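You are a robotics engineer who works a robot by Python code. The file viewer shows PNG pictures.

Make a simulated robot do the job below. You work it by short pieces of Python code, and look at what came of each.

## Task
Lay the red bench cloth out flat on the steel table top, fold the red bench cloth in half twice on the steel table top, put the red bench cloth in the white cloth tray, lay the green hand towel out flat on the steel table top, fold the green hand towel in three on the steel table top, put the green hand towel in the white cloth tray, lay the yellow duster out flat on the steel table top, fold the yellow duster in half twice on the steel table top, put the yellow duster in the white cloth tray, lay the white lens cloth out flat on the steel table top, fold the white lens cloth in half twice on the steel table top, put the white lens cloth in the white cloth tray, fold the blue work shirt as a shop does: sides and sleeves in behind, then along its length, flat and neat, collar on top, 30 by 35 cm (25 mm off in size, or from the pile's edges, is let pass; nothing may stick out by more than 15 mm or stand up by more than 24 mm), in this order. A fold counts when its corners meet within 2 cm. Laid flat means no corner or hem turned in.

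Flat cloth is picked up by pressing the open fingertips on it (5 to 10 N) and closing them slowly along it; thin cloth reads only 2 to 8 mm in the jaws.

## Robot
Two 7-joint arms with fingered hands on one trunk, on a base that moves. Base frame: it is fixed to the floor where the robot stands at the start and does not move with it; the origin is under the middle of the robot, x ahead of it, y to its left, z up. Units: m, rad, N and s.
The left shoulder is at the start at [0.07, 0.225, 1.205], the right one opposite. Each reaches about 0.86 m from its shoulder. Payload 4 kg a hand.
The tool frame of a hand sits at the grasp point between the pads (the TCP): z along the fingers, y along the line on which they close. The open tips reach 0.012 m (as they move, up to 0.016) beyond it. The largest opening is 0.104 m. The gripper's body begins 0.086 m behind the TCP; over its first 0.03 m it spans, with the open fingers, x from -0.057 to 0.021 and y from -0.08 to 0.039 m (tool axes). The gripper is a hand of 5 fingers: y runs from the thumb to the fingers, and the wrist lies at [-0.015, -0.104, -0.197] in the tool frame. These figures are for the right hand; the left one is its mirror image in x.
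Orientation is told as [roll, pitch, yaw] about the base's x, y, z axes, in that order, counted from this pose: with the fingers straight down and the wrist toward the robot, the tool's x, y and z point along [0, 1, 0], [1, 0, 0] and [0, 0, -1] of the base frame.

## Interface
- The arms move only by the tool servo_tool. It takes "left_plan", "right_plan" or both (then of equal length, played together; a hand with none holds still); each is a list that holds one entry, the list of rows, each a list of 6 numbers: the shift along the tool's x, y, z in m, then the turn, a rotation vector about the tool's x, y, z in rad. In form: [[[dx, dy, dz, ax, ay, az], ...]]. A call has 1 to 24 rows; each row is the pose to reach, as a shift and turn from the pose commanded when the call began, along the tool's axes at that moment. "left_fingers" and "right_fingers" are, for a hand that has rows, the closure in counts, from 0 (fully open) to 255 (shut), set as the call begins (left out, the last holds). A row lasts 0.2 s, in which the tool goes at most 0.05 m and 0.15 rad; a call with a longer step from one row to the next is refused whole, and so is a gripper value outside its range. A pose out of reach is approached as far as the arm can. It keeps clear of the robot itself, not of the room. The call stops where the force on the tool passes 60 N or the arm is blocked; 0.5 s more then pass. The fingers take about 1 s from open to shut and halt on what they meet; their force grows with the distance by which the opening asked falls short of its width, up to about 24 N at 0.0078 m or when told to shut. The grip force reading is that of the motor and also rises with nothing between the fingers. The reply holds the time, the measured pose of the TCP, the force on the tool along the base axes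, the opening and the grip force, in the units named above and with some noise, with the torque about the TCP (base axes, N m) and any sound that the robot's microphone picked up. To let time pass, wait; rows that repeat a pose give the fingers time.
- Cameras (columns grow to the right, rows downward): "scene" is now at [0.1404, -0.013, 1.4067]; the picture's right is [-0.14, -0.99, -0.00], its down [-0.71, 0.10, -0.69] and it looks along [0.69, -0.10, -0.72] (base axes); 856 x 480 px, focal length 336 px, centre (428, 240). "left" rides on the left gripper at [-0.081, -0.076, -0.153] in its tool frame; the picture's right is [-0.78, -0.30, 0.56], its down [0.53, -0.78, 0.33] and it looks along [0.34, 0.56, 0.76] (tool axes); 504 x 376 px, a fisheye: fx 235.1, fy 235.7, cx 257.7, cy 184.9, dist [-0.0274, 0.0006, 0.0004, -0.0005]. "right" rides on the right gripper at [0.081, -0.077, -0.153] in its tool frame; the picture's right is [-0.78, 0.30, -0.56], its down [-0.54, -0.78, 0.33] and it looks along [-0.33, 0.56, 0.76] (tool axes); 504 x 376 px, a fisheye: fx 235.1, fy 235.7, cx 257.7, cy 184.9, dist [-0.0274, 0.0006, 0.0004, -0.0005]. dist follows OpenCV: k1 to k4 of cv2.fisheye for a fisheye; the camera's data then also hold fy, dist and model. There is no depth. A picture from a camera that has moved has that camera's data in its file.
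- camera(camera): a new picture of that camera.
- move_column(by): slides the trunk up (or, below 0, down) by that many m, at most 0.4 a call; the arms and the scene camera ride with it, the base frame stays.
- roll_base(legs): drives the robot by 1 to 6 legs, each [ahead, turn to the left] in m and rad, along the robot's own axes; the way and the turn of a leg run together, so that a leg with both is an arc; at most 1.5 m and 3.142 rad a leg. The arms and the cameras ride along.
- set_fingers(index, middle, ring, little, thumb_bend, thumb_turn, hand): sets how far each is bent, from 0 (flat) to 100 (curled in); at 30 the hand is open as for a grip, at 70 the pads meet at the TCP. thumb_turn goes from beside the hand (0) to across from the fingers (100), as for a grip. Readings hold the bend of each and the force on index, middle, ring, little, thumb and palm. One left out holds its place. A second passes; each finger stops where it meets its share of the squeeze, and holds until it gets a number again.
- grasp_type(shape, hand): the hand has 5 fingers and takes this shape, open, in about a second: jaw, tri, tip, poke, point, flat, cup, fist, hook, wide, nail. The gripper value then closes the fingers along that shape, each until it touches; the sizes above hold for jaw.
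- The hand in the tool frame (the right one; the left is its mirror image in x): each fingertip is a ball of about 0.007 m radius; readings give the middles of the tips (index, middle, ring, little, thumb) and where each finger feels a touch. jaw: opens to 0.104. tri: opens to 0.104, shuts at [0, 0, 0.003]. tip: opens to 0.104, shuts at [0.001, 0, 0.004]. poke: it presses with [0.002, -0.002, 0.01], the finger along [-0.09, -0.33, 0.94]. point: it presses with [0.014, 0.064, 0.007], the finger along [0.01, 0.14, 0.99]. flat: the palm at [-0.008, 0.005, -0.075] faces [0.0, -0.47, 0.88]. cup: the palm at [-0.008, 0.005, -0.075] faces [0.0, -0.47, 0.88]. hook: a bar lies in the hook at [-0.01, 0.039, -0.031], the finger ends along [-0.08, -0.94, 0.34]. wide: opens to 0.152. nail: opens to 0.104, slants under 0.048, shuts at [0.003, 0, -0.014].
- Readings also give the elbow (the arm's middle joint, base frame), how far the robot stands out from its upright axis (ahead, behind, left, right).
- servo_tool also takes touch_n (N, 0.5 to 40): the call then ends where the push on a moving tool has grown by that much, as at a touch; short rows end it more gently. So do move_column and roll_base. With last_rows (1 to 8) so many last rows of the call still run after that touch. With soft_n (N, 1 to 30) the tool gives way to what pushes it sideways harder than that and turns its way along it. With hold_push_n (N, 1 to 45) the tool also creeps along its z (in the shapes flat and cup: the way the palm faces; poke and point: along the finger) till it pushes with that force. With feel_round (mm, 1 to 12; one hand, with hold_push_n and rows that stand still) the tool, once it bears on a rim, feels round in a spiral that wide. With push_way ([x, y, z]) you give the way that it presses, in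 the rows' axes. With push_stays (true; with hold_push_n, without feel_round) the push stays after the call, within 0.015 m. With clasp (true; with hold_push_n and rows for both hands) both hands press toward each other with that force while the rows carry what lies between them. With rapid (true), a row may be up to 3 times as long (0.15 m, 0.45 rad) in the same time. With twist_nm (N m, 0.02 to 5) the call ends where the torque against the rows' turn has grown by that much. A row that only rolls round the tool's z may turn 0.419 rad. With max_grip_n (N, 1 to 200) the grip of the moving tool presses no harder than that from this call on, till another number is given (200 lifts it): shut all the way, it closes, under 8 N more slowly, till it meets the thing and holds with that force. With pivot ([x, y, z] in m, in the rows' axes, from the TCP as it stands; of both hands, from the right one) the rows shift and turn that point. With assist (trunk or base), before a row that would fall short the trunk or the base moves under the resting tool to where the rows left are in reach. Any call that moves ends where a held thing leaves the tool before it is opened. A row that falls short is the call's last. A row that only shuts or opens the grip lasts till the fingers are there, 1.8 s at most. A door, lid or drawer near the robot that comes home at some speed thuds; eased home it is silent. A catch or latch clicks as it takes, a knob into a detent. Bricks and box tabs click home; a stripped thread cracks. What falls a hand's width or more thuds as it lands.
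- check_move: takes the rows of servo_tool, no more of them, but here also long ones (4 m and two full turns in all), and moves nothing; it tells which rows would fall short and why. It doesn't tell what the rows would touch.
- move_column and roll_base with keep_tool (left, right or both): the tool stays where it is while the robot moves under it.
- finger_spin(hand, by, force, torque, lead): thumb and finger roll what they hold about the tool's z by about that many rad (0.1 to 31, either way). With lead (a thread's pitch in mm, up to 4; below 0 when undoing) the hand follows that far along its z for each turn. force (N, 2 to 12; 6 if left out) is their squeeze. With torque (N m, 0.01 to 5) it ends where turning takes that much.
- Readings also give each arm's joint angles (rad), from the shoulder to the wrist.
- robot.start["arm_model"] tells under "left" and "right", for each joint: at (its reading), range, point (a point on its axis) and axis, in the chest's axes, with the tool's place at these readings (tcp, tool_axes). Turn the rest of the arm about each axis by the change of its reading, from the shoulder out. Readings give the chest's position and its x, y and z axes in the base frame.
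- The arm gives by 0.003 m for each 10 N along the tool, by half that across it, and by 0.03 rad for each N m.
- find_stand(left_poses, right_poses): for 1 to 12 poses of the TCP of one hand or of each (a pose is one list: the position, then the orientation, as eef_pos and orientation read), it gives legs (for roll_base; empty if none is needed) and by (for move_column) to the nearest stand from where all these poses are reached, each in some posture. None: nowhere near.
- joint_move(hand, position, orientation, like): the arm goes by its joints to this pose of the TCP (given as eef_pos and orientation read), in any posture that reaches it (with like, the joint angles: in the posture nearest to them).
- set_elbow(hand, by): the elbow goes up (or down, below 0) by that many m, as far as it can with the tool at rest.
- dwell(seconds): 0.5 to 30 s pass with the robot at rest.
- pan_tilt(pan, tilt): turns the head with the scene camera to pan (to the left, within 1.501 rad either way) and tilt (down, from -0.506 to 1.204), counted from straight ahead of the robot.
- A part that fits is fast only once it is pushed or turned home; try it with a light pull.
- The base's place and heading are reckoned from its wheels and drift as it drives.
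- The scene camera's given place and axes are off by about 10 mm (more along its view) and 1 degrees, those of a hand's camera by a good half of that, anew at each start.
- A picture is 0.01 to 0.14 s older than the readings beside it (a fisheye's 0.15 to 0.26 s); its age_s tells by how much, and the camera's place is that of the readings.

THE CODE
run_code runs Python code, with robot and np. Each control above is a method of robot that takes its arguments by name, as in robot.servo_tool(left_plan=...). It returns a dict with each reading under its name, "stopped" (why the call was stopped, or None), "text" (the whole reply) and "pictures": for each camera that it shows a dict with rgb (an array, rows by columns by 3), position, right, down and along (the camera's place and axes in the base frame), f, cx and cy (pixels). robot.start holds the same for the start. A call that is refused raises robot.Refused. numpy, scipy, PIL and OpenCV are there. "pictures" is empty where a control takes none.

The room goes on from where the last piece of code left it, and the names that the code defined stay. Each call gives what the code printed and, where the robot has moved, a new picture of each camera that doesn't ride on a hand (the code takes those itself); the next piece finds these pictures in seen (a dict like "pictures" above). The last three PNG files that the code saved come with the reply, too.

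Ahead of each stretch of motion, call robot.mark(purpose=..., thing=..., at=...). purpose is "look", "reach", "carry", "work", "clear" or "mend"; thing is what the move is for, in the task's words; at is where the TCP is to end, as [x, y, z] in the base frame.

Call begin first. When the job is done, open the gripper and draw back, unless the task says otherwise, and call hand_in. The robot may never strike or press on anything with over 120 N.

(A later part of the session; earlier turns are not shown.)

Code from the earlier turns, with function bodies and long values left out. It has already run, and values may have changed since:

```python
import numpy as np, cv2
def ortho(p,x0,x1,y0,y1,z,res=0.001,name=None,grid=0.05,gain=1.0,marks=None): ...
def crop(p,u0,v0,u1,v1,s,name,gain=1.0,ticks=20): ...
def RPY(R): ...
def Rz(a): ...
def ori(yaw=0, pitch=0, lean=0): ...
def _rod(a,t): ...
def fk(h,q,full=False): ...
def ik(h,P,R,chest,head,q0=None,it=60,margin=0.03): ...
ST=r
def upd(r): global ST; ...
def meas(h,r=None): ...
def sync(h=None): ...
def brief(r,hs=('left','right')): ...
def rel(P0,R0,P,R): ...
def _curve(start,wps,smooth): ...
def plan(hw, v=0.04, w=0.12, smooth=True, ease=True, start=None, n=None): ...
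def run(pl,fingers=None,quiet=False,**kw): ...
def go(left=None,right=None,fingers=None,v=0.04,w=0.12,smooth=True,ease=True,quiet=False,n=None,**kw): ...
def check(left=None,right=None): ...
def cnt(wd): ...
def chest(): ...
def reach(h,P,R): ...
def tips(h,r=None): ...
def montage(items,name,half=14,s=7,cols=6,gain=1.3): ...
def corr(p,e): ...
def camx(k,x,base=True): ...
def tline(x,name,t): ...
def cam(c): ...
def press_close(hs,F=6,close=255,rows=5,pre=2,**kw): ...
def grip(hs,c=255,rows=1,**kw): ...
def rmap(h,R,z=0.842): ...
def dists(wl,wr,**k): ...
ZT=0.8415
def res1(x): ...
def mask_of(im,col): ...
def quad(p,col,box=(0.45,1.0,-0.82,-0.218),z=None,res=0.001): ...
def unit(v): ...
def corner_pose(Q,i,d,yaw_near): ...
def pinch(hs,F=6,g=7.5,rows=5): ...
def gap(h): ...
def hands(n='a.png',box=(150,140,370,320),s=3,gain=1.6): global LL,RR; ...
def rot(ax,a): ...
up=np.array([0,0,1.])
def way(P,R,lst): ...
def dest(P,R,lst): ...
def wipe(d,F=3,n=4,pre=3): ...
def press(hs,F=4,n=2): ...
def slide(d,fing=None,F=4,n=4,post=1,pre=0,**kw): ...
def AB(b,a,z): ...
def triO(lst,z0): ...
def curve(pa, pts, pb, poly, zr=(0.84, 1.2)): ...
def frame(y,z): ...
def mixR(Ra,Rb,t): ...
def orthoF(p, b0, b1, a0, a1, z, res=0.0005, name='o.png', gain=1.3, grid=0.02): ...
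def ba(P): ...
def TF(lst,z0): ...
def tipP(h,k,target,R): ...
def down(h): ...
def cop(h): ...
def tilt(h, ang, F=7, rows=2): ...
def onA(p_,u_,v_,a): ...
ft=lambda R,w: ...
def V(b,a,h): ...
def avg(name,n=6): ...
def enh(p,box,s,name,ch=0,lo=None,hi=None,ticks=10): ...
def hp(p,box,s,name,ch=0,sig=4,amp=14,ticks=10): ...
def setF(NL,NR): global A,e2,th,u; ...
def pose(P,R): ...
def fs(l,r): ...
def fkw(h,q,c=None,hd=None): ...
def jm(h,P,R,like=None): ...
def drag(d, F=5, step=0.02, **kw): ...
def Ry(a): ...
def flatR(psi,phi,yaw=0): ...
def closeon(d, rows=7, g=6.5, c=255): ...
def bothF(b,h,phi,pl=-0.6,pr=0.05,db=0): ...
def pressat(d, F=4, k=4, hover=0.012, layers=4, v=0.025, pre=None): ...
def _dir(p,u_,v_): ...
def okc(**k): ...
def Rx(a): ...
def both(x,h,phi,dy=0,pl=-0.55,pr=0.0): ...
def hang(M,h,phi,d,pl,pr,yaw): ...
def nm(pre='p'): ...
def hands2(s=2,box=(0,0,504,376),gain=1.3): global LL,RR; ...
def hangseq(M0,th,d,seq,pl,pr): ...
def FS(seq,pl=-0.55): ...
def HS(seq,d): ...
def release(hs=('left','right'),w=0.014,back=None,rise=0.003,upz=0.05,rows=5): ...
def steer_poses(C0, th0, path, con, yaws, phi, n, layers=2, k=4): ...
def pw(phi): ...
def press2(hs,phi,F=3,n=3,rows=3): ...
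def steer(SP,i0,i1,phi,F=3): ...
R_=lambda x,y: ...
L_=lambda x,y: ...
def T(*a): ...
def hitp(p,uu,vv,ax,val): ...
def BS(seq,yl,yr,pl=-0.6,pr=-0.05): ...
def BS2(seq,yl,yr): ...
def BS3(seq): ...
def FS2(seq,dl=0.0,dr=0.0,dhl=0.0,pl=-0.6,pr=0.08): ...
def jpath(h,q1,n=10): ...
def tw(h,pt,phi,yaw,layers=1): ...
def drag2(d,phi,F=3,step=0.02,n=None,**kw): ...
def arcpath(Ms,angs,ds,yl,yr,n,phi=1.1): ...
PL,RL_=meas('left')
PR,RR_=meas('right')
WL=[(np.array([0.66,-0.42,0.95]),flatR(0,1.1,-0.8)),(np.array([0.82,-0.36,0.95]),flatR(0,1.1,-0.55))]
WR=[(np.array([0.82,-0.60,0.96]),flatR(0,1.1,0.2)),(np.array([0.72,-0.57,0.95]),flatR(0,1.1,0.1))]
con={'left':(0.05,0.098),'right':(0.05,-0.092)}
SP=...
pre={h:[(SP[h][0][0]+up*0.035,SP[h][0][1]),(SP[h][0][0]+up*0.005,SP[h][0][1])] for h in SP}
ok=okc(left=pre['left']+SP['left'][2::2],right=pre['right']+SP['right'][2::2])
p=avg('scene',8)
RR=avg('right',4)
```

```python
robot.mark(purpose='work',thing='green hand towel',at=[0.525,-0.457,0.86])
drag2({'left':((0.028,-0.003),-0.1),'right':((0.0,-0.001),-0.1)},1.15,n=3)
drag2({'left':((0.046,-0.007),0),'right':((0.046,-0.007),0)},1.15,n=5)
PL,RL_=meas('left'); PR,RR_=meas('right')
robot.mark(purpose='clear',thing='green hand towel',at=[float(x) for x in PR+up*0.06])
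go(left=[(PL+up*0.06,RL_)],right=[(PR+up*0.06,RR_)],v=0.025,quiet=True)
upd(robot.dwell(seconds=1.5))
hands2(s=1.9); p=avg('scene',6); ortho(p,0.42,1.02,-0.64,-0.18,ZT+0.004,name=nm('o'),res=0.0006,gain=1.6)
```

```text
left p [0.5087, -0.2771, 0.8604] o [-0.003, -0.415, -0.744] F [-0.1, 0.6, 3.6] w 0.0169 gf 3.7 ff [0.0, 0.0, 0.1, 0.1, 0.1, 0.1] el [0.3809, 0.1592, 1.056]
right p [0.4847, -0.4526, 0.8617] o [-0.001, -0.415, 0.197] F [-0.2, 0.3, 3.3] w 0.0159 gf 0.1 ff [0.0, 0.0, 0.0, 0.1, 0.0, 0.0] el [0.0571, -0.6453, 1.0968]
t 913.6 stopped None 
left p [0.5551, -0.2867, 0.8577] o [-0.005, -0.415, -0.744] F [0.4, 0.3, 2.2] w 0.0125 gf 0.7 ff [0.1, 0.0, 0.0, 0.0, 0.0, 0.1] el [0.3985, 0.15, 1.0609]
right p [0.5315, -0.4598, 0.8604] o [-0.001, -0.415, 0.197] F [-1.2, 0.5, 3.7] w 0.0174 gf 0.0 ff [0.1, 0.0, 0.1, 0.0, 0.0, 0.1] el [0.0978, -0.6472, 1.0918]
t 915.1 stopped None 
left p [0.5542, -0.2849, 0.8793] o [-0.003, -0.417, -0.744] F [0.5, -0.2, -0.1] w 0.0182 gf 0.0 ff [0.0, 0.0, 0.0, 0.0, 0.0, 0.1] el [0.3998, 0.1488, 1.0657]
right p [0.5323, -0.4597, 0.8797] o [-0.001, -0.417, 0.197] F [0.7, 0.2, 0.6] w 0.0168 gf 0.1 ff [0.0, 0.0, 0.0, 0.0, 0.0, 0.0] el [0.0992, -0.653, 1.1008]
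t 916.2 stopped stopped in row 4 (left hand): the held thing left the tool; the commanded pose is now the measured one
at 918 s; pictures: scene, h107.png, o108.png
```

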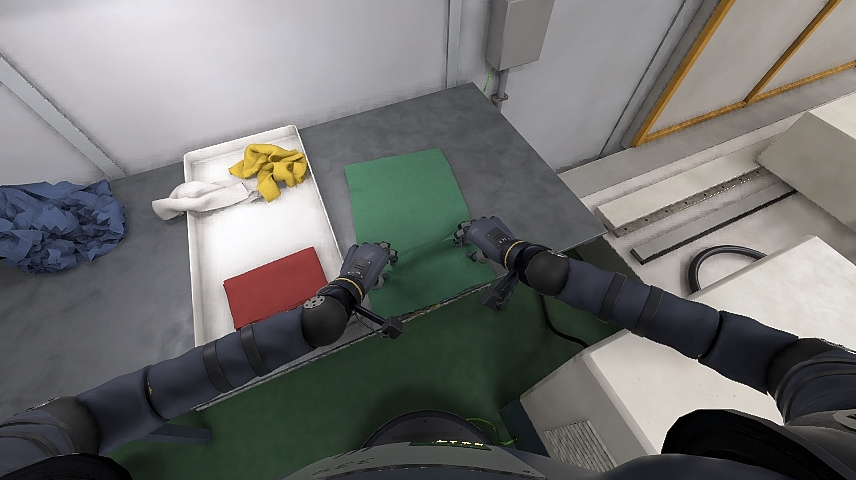

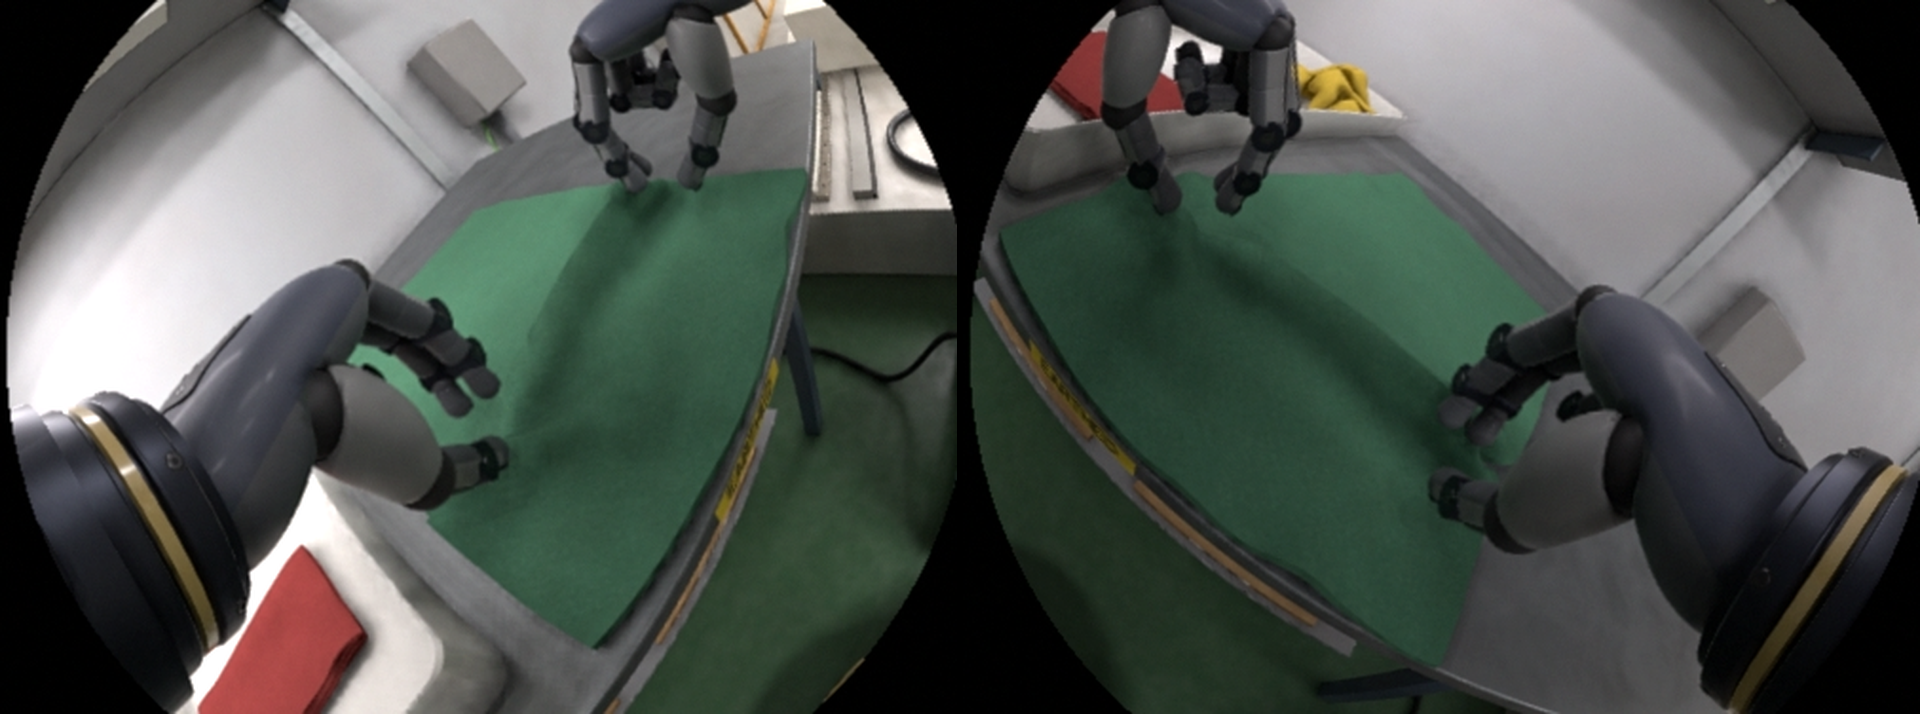

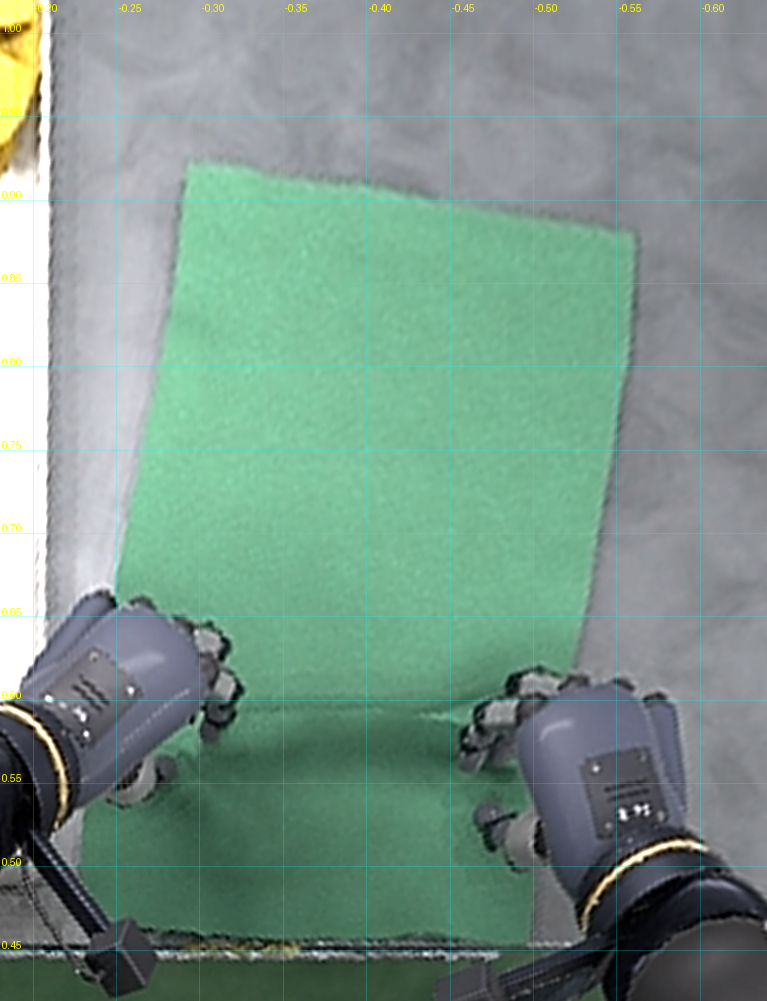

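```python
sync()
tl=tw('left',(0.725,-0.315),1.1,-0.55,2); tr=tw('right',(0.70,-0.485),1.1,0.1,2)
PL,RL_=meas('left'); PR,RR_=meas('right')
pre={'left':[(PL+np.array([0.02,0,0.035]),RL_),(tl[0]+up*0.04,tl[1]),(tl[0]+up*0.003,tl[1])],'right':[(PR+np.array([0.02,0,0.035]),RR_),(tr[0]+up*0.04,tr[1]),(tr[0]+up*0.003,tr[1])]}
dv=np.array([0.062,-0.009,0])
ok=okc(left=pre['left']+[(tl[0]+dv,tl[1])],right=pre['right']+[(tr[0]+dv,tr[1])]); print(ok)
if ok:
    robot.mark(purpose='mend',thing='green hand towel',at=[float(x) for x in tr[0]+dv])
    go(**pre,v=0.03,quiet=True); press2(['left','right'],1.1,F=2.5)
    drag2({'left':(dv,0),'right':(dv,0)},1.1,F=2.5,n=6)
    p=avg('scene',4); ortho(p,0.42,1.02,-0.64,-0.18,ZT+0.004,name=nm('o'),res=0.0006,gain=1.6); hands2(s=1.9)
```

```text
True
press [([0.7363, -0.3226, 0.8628], [0.0, 0.8, 0.5], [0.1, 0.0, 0.0, 0.0, 0.1, 0.1]), ([0.7152, -0.4835, 0.8627], [-0.5, -0.3, 0.5], [0.1, 0.0, 0.0, 0.0, 0.0, 0.0])]
press [([0.7354, -0.3214, 0.8603], [0.6, -0.1, 1.2], [0.0, 0.0, 0.0, 0.1, 0.1, 0.1]), ([0.714, -0.4834, 0.8603], [1.0, -0.4, 1.2], [0.0, 0.1, 0.1, 0.0, 0.0, 0.1])]
press [([0.7355, -0.3215, 0.8603], [0.4, -0.8, 2.6], [0.0, 0.1, 0.0, 0.0, 0.0, 0.0]), ([0.7142, -0.4829, 0.86], [0.3, -0.7, 2.6], [0.0, 0.0, 0.0, 0.1, 0.0, 0.0])]
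left p [0.7986, -0.3293, 0.8613] o [-0.002, -0.468, -0.556] F [-0.5, -1.1, 0.8] w 0.0169 gf 0.1 ff [0.0, 0.0, 0.1, 0.0, 0.0, 0.0] el [0.4772, 0.02, 1.082]
right p [0.7761, -0.4911, 0.8637] o [0.008, -0.468, 0.098] F [0.1, 0.6, 1.1] w 0.0157 gf 0.0 ff [0.0, 0.0, 0.0, 0.0, 0.0, 0.1] el [0.3191, -0.5441, 1.1283]
t 924.9 stopped None
at 925 s; pictures: scene, o109.png, h110.png
```

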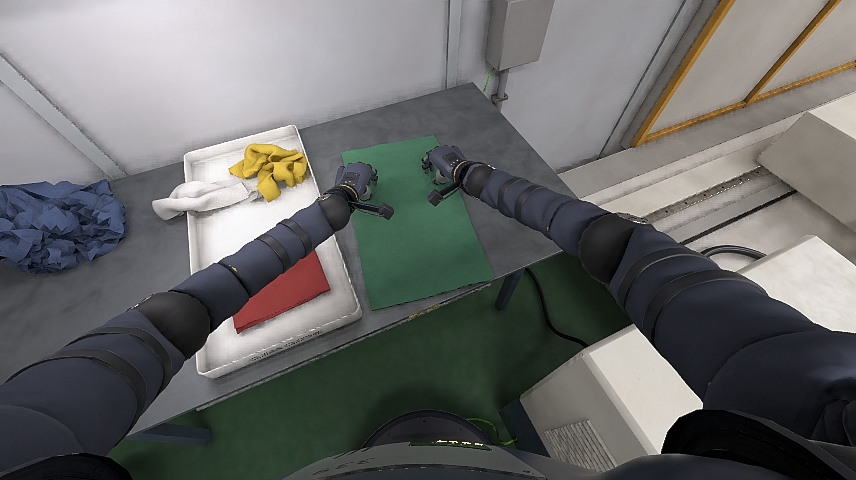

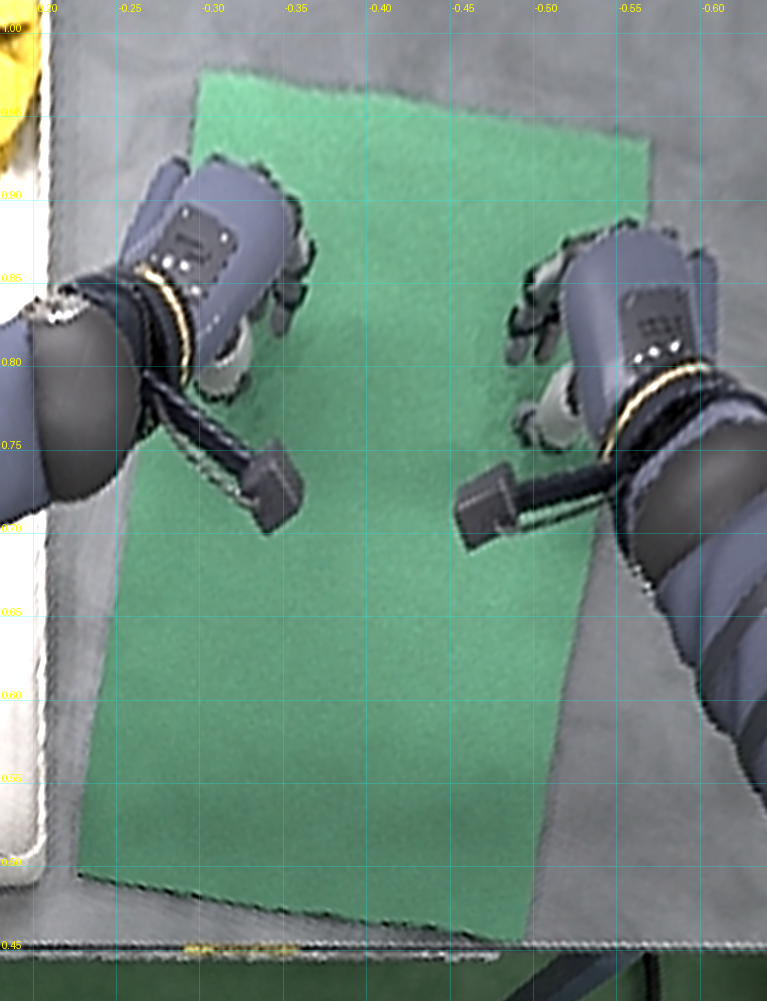

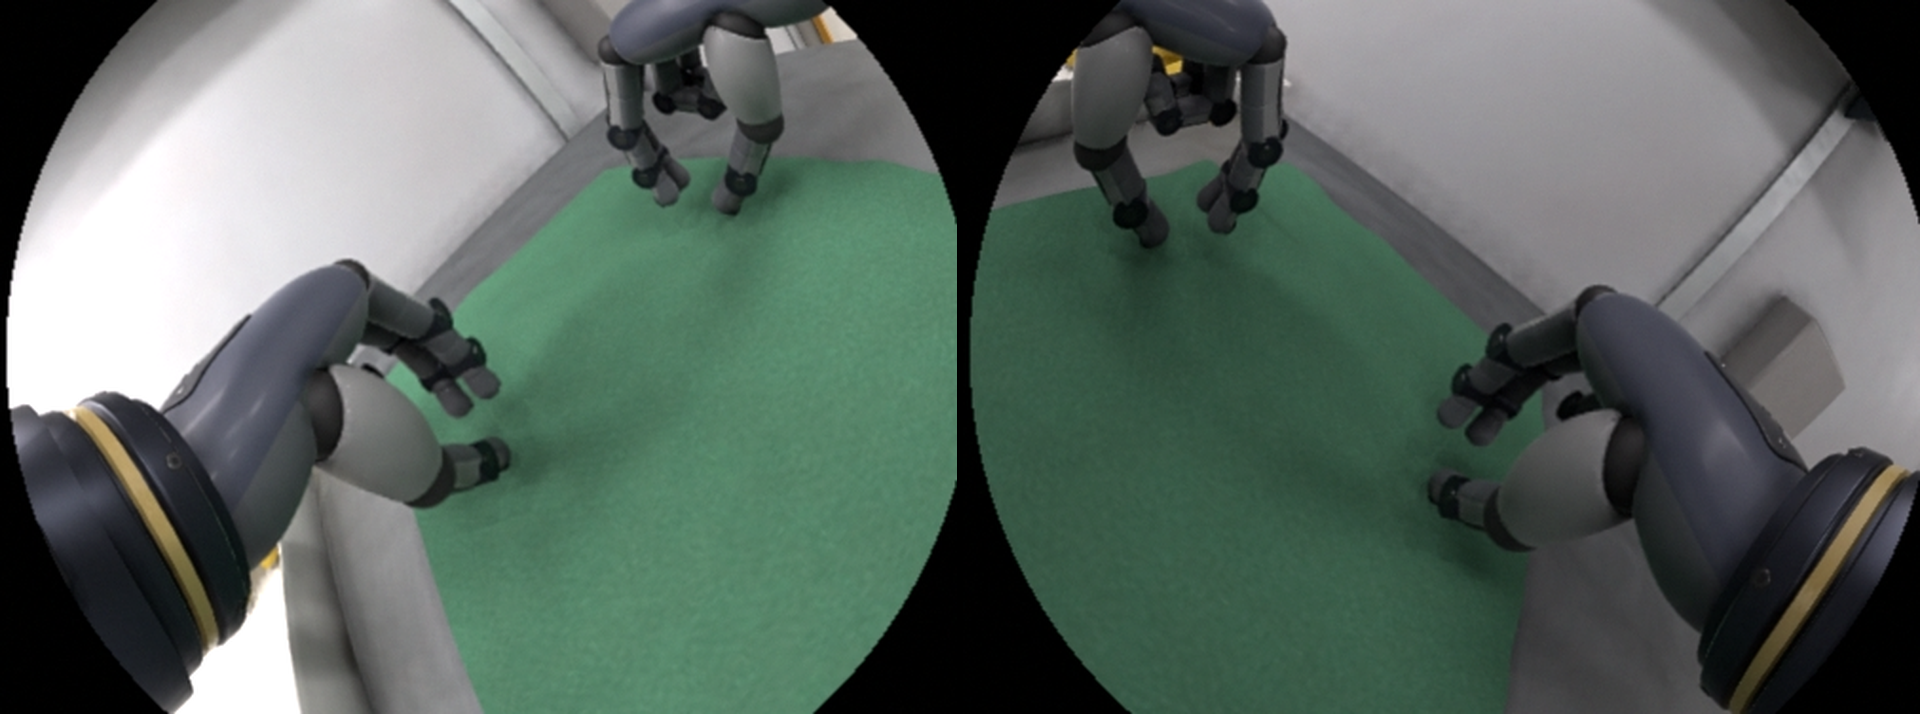

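```python
PL,RL_=meas('left'); PR,RR_=meas('right')
con={'left':(0.062,0.095),'right':(0.062,-0.095)}
SP=steer_poses((0.4755,-0.361),-0.152,[(0.419,-0.36,-0.05)],con,{'left':(-0.7,-0.62),'right':(0.15,0.25)},1.15,6,layers=2)
robot.mark(purpose='clear',thing='green hand towel',at=[float(x) for x in SP['right'][0][0]+up*0.06])
go(left=[(PL+up*0.05,RL_),(SP['left'][0][0]+up*0.07,SP['left'][0][1])],right=[(PR+up*0.05,RR_),(SP['right'][0][0]+up*0.07,SP['right'][0][1])],v=0.025)
upd(robot.dwell(seconds=1.0)); pflat=cam('scene'); crop(pflat,320,120,520,330,4,nm('c'),gain=1.4)
robot.mark(purpose='work',thing='green hand towel',at=[float(x) for x in SP['right'][-1][0]])
go(**{h:[(SP[h][0][0]+up*0.002,SP[h][0][1])] for h in SP},v=0.025,quiet=True); press2(['left','right'],1.15,F=3)
steer(SP,0,6,1.15)
hands2(s=1.9); p=cam('scene'); crop(p,340,180,540,360,5,nm('c'),gain=1.4)
```

```text
left p [0.5598, -0.2878, 0.9295] o [-0.002, -0.431, -0.695] F [-0.7, -0.3, 0.6] w 0.0163 gf 0.1 ff [0.0, 0.1, 0.1, 0.1, 0.0, 0.1] el [0.4188, 0.1488, 1.0722]
right p [0.5345, -0.4627, 0.9267] o [-0.003, -0.424, 0.148] F [0.1, -0.1, -0.4] w 0.0158 gf 0.0 ff [0.0, 0.1, 0.0, 0.0, 0.0, 0.1] el [0.1107, -0.6731, 1.1246]
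t 928.2 stopped None 
press [([0.5603, -0.288, 0.8602], [-0.4, 0.2, 1.9], [0.0, 0.1, 0.1, 0.0, 0.1, 0.0]), ([0.5371, -0.4634, 0.859], [1.5, -0.6, 4.3], [0.0, 0.1, 0.0, 0.1, 0.1, 0.1])]
left p [0.4948, -0.2793, 0.8603] o [0.0, -0.428, -0.618] F [1.0, -1.0, 4.0] w 0.0169 gf 0.0 ff [0.0, 0.0, 0.0, 0.1, 0.0, 0.0] el [0.3479, 0.1424, 1.0353]
right p [0.4904, -0.4561, 0.8608] o [-0.006, -0.432, 0.25] F [0.6, 0.6, 4.1] w 0.017 gf 0.0 ff [0.0, 0.1, 0.1, 0.1, 0.0, 0.0] el [0.07, -0.6572, 1.1058]
t 933.3 stopped None
at 933 s; pictures: scene, c111.png, h112.png, c113.png
```

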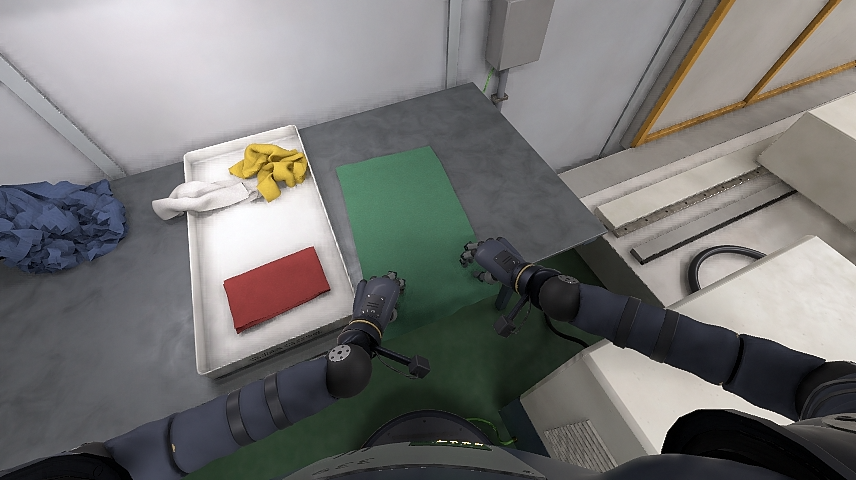

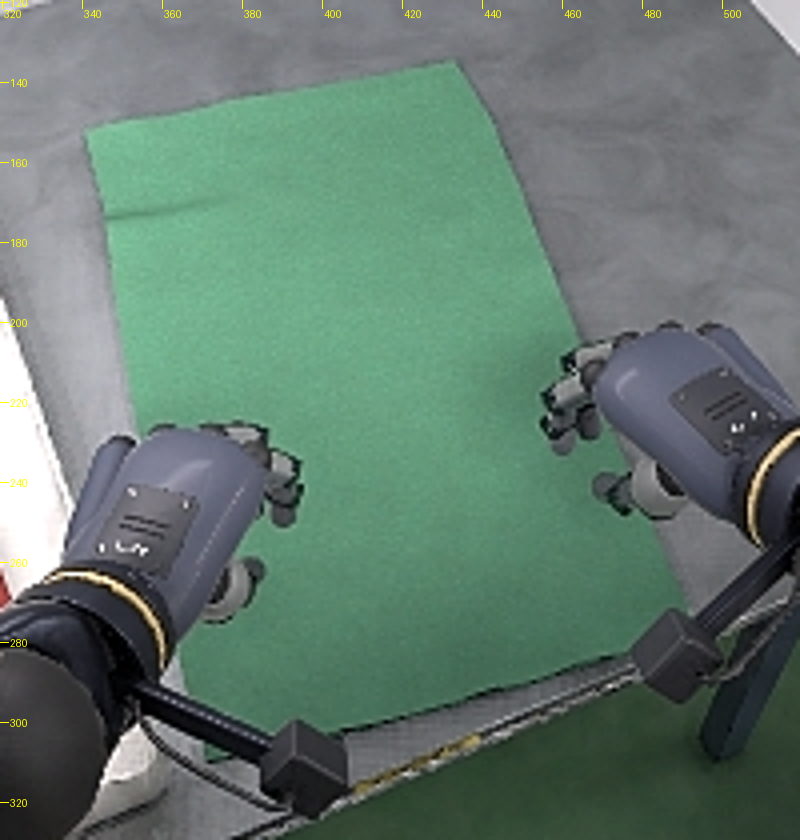

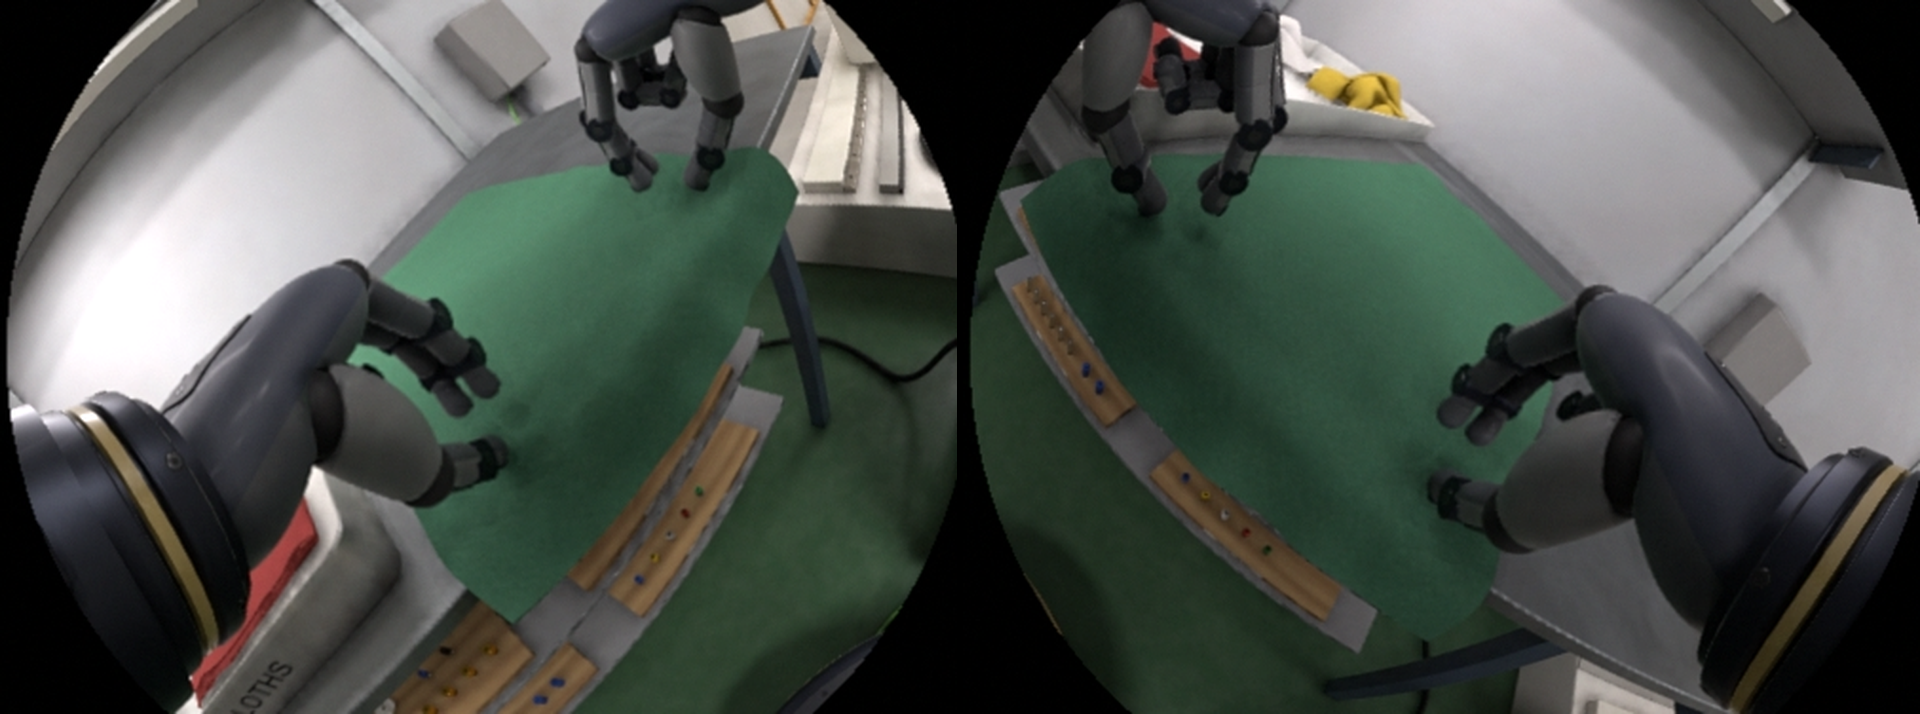

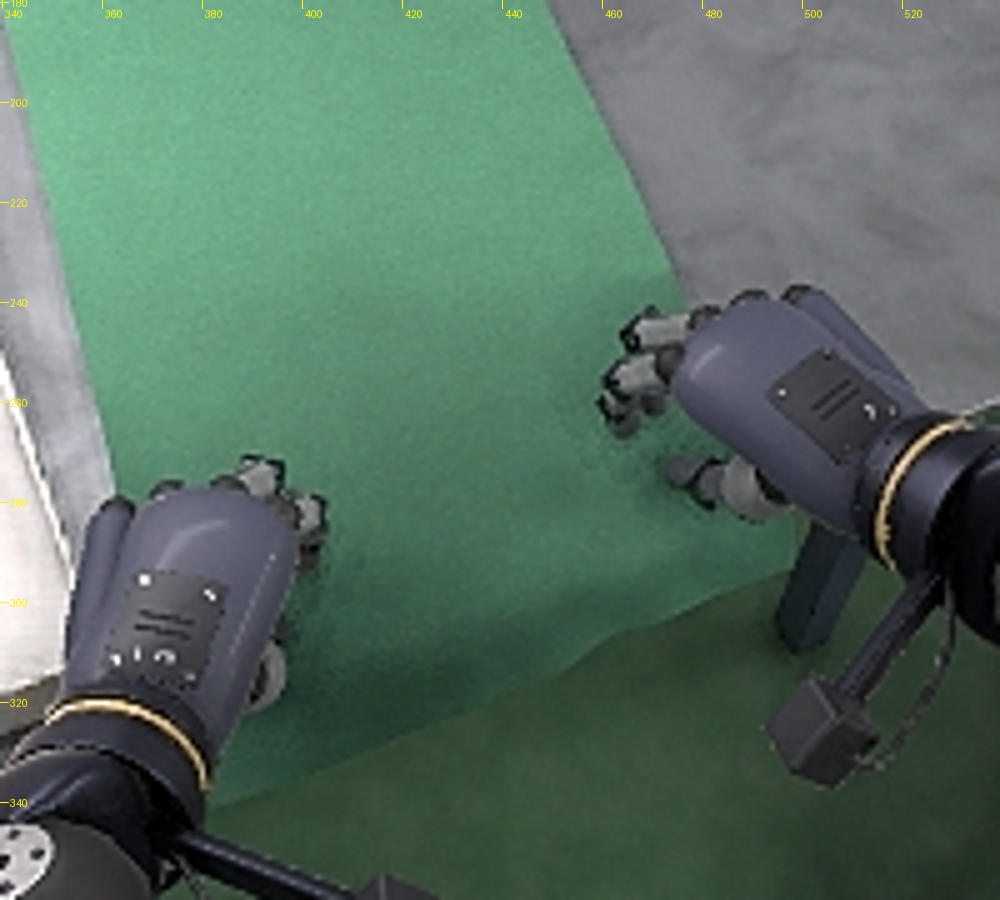

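```python
CR=T((p,499,293),L_(797,192),R_(1430,640)); CL=T(L_(514,622),R_(1023,203))
def edge_approach(yl,yr,pl=-0.6,pr=-0.15,xin=0.452,z=0.822,hs=('left','right')):
    W={}
    if 'left' in hs:
        P,R=meas('left'); Rl=flatR(pl,0.2)
        W['left']=[(P+up*0.045,R),(np.array([0.43,yl-0.005,0.915]),flatR(pl*0.55,0.75,-0.25)),(np.array([0.388,yl+0.012,0.878]),flatR(pl*0.9,0.42,-0.05)),(np.array([0.388,yl+0.016,z+0.004]),Rl),(np.array([xin,yl,z]),Rl)]
    if 'right' in hs:
        P,R=meas('right'); Rr=flatR(pr,0.2)
        W['right']=[(P+up*0.045,R),(np.array([0.435,yr+0.02,0.915]),flatR(pr*0.8,0.8,0.0)),(np.array([0.385,yr+0.014,0.878]),flatR(pr,0.42,0.0)),(np.array([0.382,yr+0.010,z+0.004]),Rr),(np.array([xin,yr,z]),Rr)]
    return W
yl=float(CL[1]-0.017); yr=float(CR[1]+0.017)
W=edge_approach(yl,yr,pr=-0.25)
for P,R in W['right']: print((P+R@np.array([-0.015,-0.104,-0.197])).round(3))
print(okc(**W))
```

```text
[ 0.4332 -0.4991  0.8082] [0.0011, 0.0006, 0.0016]
[ 0.4339 -0.2212  0.828 ] [0.0021, 0.0021]
[ 0.322 -0.513  1.041]
[ 0.224 -0.438  0.983]
[ 0.165 -0.434  0.862]
[ 0.171 -0.438  0.763]
[ 0.241 -0.448  0.759]
True
at 933 s; pictures: scene
```

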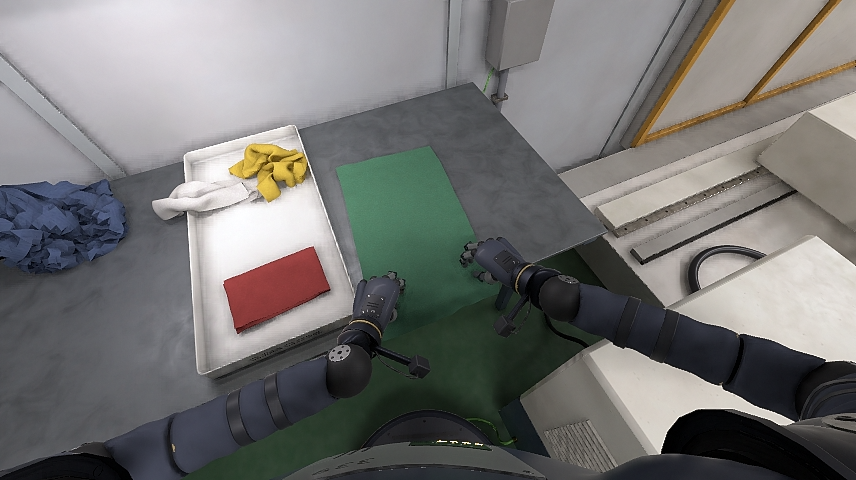

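```python
W=edge_approach(yl,yr,pr=-0.18,xin=0.456)
robot.mark(purpose='reach',thing='green hand towel',at=[0.456,yr,0.822])
if okc(**W):
    go(left=W['left'][:1],right=W['right'][:1],v=0.02,quiet=True)
    go(left=W['left'][1:],right=W['right'][1:],fingers={'left':cnt(0.064),'right':cnt(0.064)},v=0.03)
    hands2(s=1.9,gain=1.8)
```

```text
left p [0.388, -0.2259, 0.8744] o [-0.515, -1.155, -0.069] F [-0.2, 0.3, 0.2] w 0.0632 gf 0.0 ff [0.0, 0.0, 0.0, 0.0, 0.0, 0.0] el [0.2531, 0.1491, 1.0205]
right p [0.3838, -0.465, 0.8785] o [-0.178, -1.135, 0.0] F [0.7, 0.8, -0.2] w 0.064 gf 0.1 ff [0.0, 0.0, 0.0, 0.0, 0.0, 0.0] el [-0.0551, -0.5555, 1.0622]
t 937.4 stopped stopped in row 10 (right hand): the arm was blocked; the commanded pose is now the measured one
at 937 s; pictures: scene, h114.png
```

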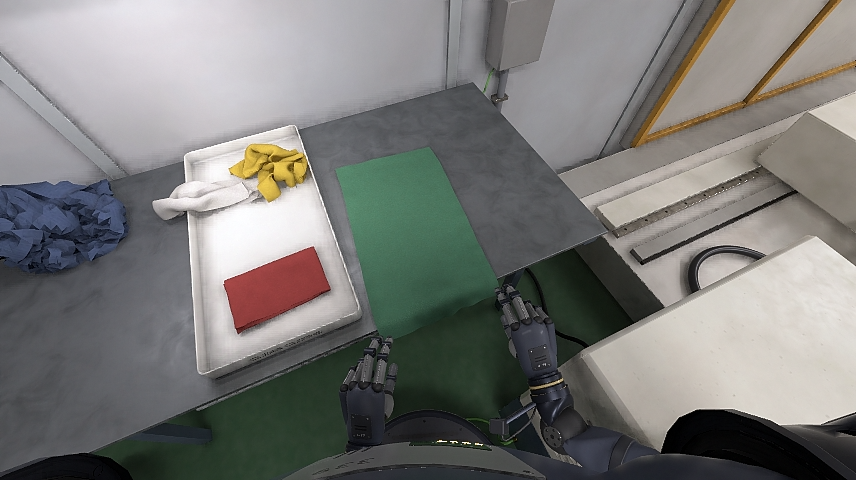

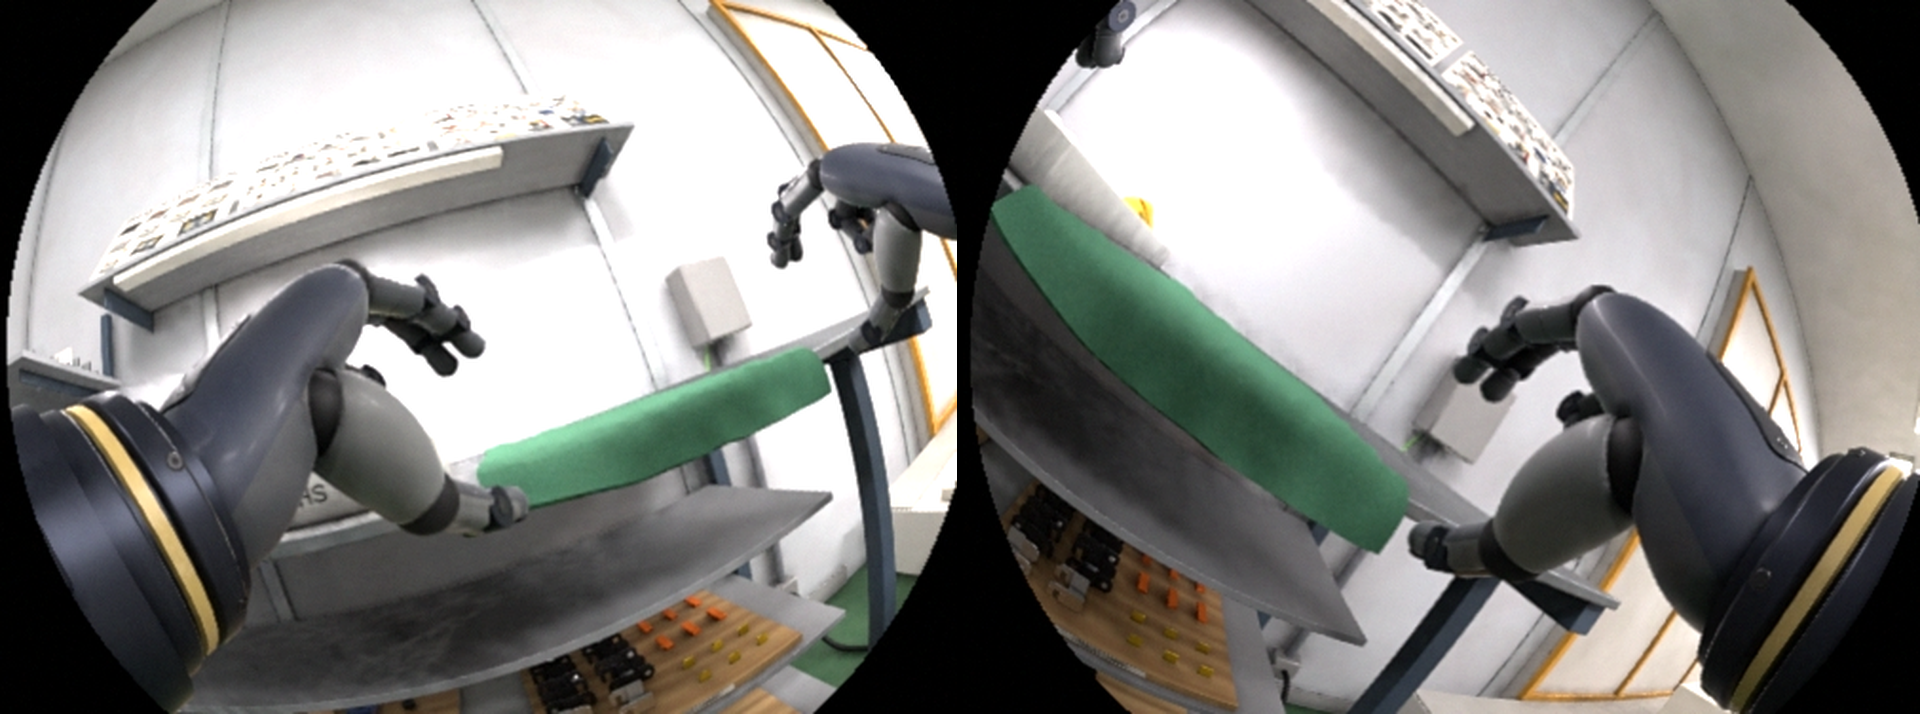

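```python
sync(); q=np.array(ST['right_joint angles']); print(q); P,R,J=fkw('right',q); print(J.round(3))
r=robot.dwell(seconds=0.5); upd(r); print(r['text'][-330:])
for s in np.linspace(0,1,6):
    a=J[4]+(J[5]-J[4])*s; b=J[3]+(J[5]-J[3])*s
    d=lambda a: np.hypot(max(0,a[1]+0.535),max(0,a[2]-0.88))
    print(a.round(3),round(d(a),3),b.round(3),round(d(b),3))
p=cam('scene'); crop(p,480,330,720,480,4,nm('c'),gain=1.3)
```

```text
[-0.351  0.646 -0.785  1.648 -2.21  -1.026  2.471]
[[ 0.112 -0.341  1.323]
 [ 0.087 -0.407  1.323]
 [ 0.04  -0.453  1.248]
 [-0.055 -0.554  1.062]
 [ 0.008 -0.525  0.989]
 [ 0.16  -0.445  0.866]
 [ 0.213 -0.453  0.877]]
runk travel left (down, up): [-0.818, 0.122]
robot x, y, heading: [0.102, -0.1719, -0.363]
stands out: [0.399, 0.27, 0.428, 0.494]
chest position: [0.1026, -0.1726, 1.3227]
chest axes: [[0.9342, -0.3568, 0.0002], [0.3568, 0.9342, -0.0002], [-0.0001, 0.0003, 1.0]]
head pan, tilt: [-0.052, 1.0]
stops so far: 6, the hardest at 80 N
[ 0.008 -0.525  0.989] 0.109 [-0.055 -0.554  1.062] 0.182
[ 0.039 -0.509  0.964] 0.088 [-0.012 -0.532  1.023] 0.143
[ 0.069 -0.493  0.939] 0.073 [ 0.031 -0.51   0.984] 0.107
[ 0.099 -0.477  0.915] 0.068 [ 0.074 -0.488  0.944] 0.079
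[ 0.13  -0.461  0.89 ] 0.075 [ 0.117 -0.467  0.905] 0.073
[ 0.16  -0.445  0.866] 0.09 [ 0.16  -0.445  0.866] 0.09
at 938 s; pictures: scene, c115.png
```

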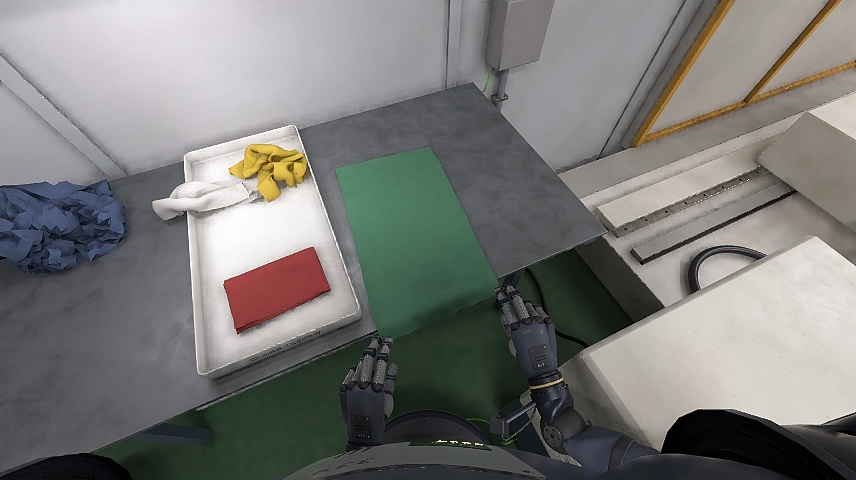

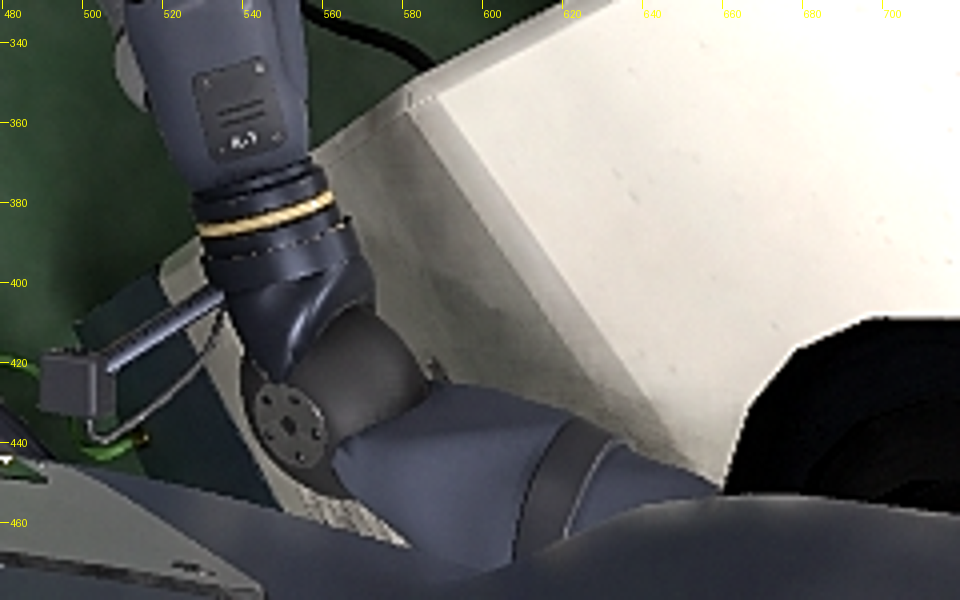

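```python
def cabclear():
    P,R,J=fkw('right',np.array(ST['right_joint angles'])); m=9
    for a,b in ((J[3],J[4]),(J[4],J[5]),(J[5],J[6])):
        for s in np.linspace(0,1,8):
            c=a+(b-a)*s; m=min(m,np.linalg.norm([max(0,c[0]-0.245),max(0,c[1]+0.535),max(0,c[2]-0.88)]))
    return round(float(m),3)
robot.mark(purpose='mend',thing='green hand towel',at=[0.456,yr,0.822])
r=upd(robot.set_elbow(hand='right',by=-0.08)); sync(); brief(r,['right']); print(cabclear(),r['right_joint angles'])
```

```text
right p [0.384, -0.4671, 0.8767] o [-0.18, -1.131, 0.0] F [-0.5, 0.4, -0.9] w 0.064 gf 0.1 ff [0.0, 0.0, 0.1, 0.0, 0.0, 0.0] el [-0.0888, -0.4414, 1.0455]
t 939.2 stopped None 
0.082 [-0.574, 0.307, -0.286, 1.648, -2.852, -0.78, 2.906]
at 939 s; pictures: scene
```

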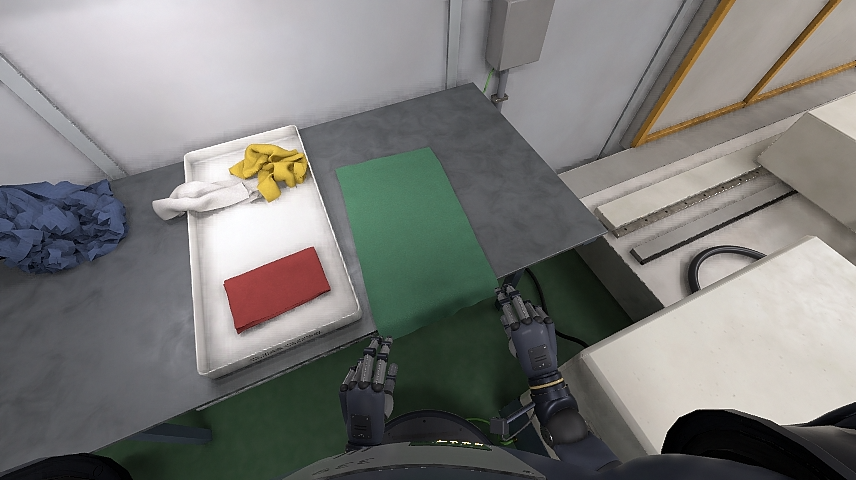

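```python
q=np.array(ST['right_joint angles']); q1=q.copy(); q1[4]+=np.pi; q1[5]*=-1; q1[6]-=np.pi
Pt=np.array([0.385,yr+0.012,0.85]); Rt=flatR(-0.18,0.3)
s=ik('right',Pt,Rt,*chest(),q0=q1); print(s); jpath('right',s[0])
```

```text
(array([-0.4463,  0.2758, -0.3348,  1.3633,  0.2614,  1.073 , -0.1695]), 4.119648378713319e-05, array([-0.0546, -0.4425,  1.0269]))
0 [ 0.384 -0.466  0.877] cam [ 0.228 -0.359  0.865] wrist [ 0.161 -0.446  0.866] el [-0.091 -0.44   1.047]
1 [ 0.375 -0.497  0.815] cam [ 0.238 -0.37   0.841] wrist [ 0.162 -0.446  0.86 ] el [-0.087 -0.44   1.045]
2 [ 0.356 -0.501  0.756] cam [ 0.233 -0.371  0.819] wrist [ 0.163 -0.446  0.854] el [-0.084 -0.441  1.043]
3 [ 0.337 -0.48   0.71 ] cam [ 0.221 -0.364  0.805] wrist [ 0.163 -0.447  0.848] el [-0.08  -0.441  1.041]
4 [ 0.323 -0.445  0.685] cam [ 0.205 -0.354  0.803] wrist [ 0.164 -0.447  0.842] el [-0.077 -0.441  1.038]
5 [ 0.321 -0.405  0.682] cam [ 0.192 -0.346  0.808] wrist [ 0.164 -0.447  0.836] el [-0.073 -0.441  1.036]
6 [ 0.331 -0.373  0.7  ] cam [ 0.183 -0.341  0.815] wrist [ 0.165 -0.448  0.83 ] el [-0.069 -0.442  1.034]
7 [ 0.349 -0.359  0.734] cam [ 0.181 -0.34   0.819] wrist [ 0.165 -0.448  0.825] el [-0.066 -0.442  1.032]
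8 [ 0.371 -0.37   0.777] cam [ 0.189 -0.342  0.82 ] wrist [ 0.165 -0.449  0.819] el [-0.062 -0.442  1.031]
9 [ 0.386 -0.409  0.818] cam [ 0.206 -0.348  0.819] wrist [ 0.166 -0.449  0.814] el [-0.058 -0.442  1.029]
10 [ 0.385 -0.47   0.85 ] cam [ 0.232 -0.363  0.817] wrist [ 0.166 -0.45   0.808] el [-0.055 -0.443  1.027]
at 939 s; pictures: none, as the robot has not moved
```

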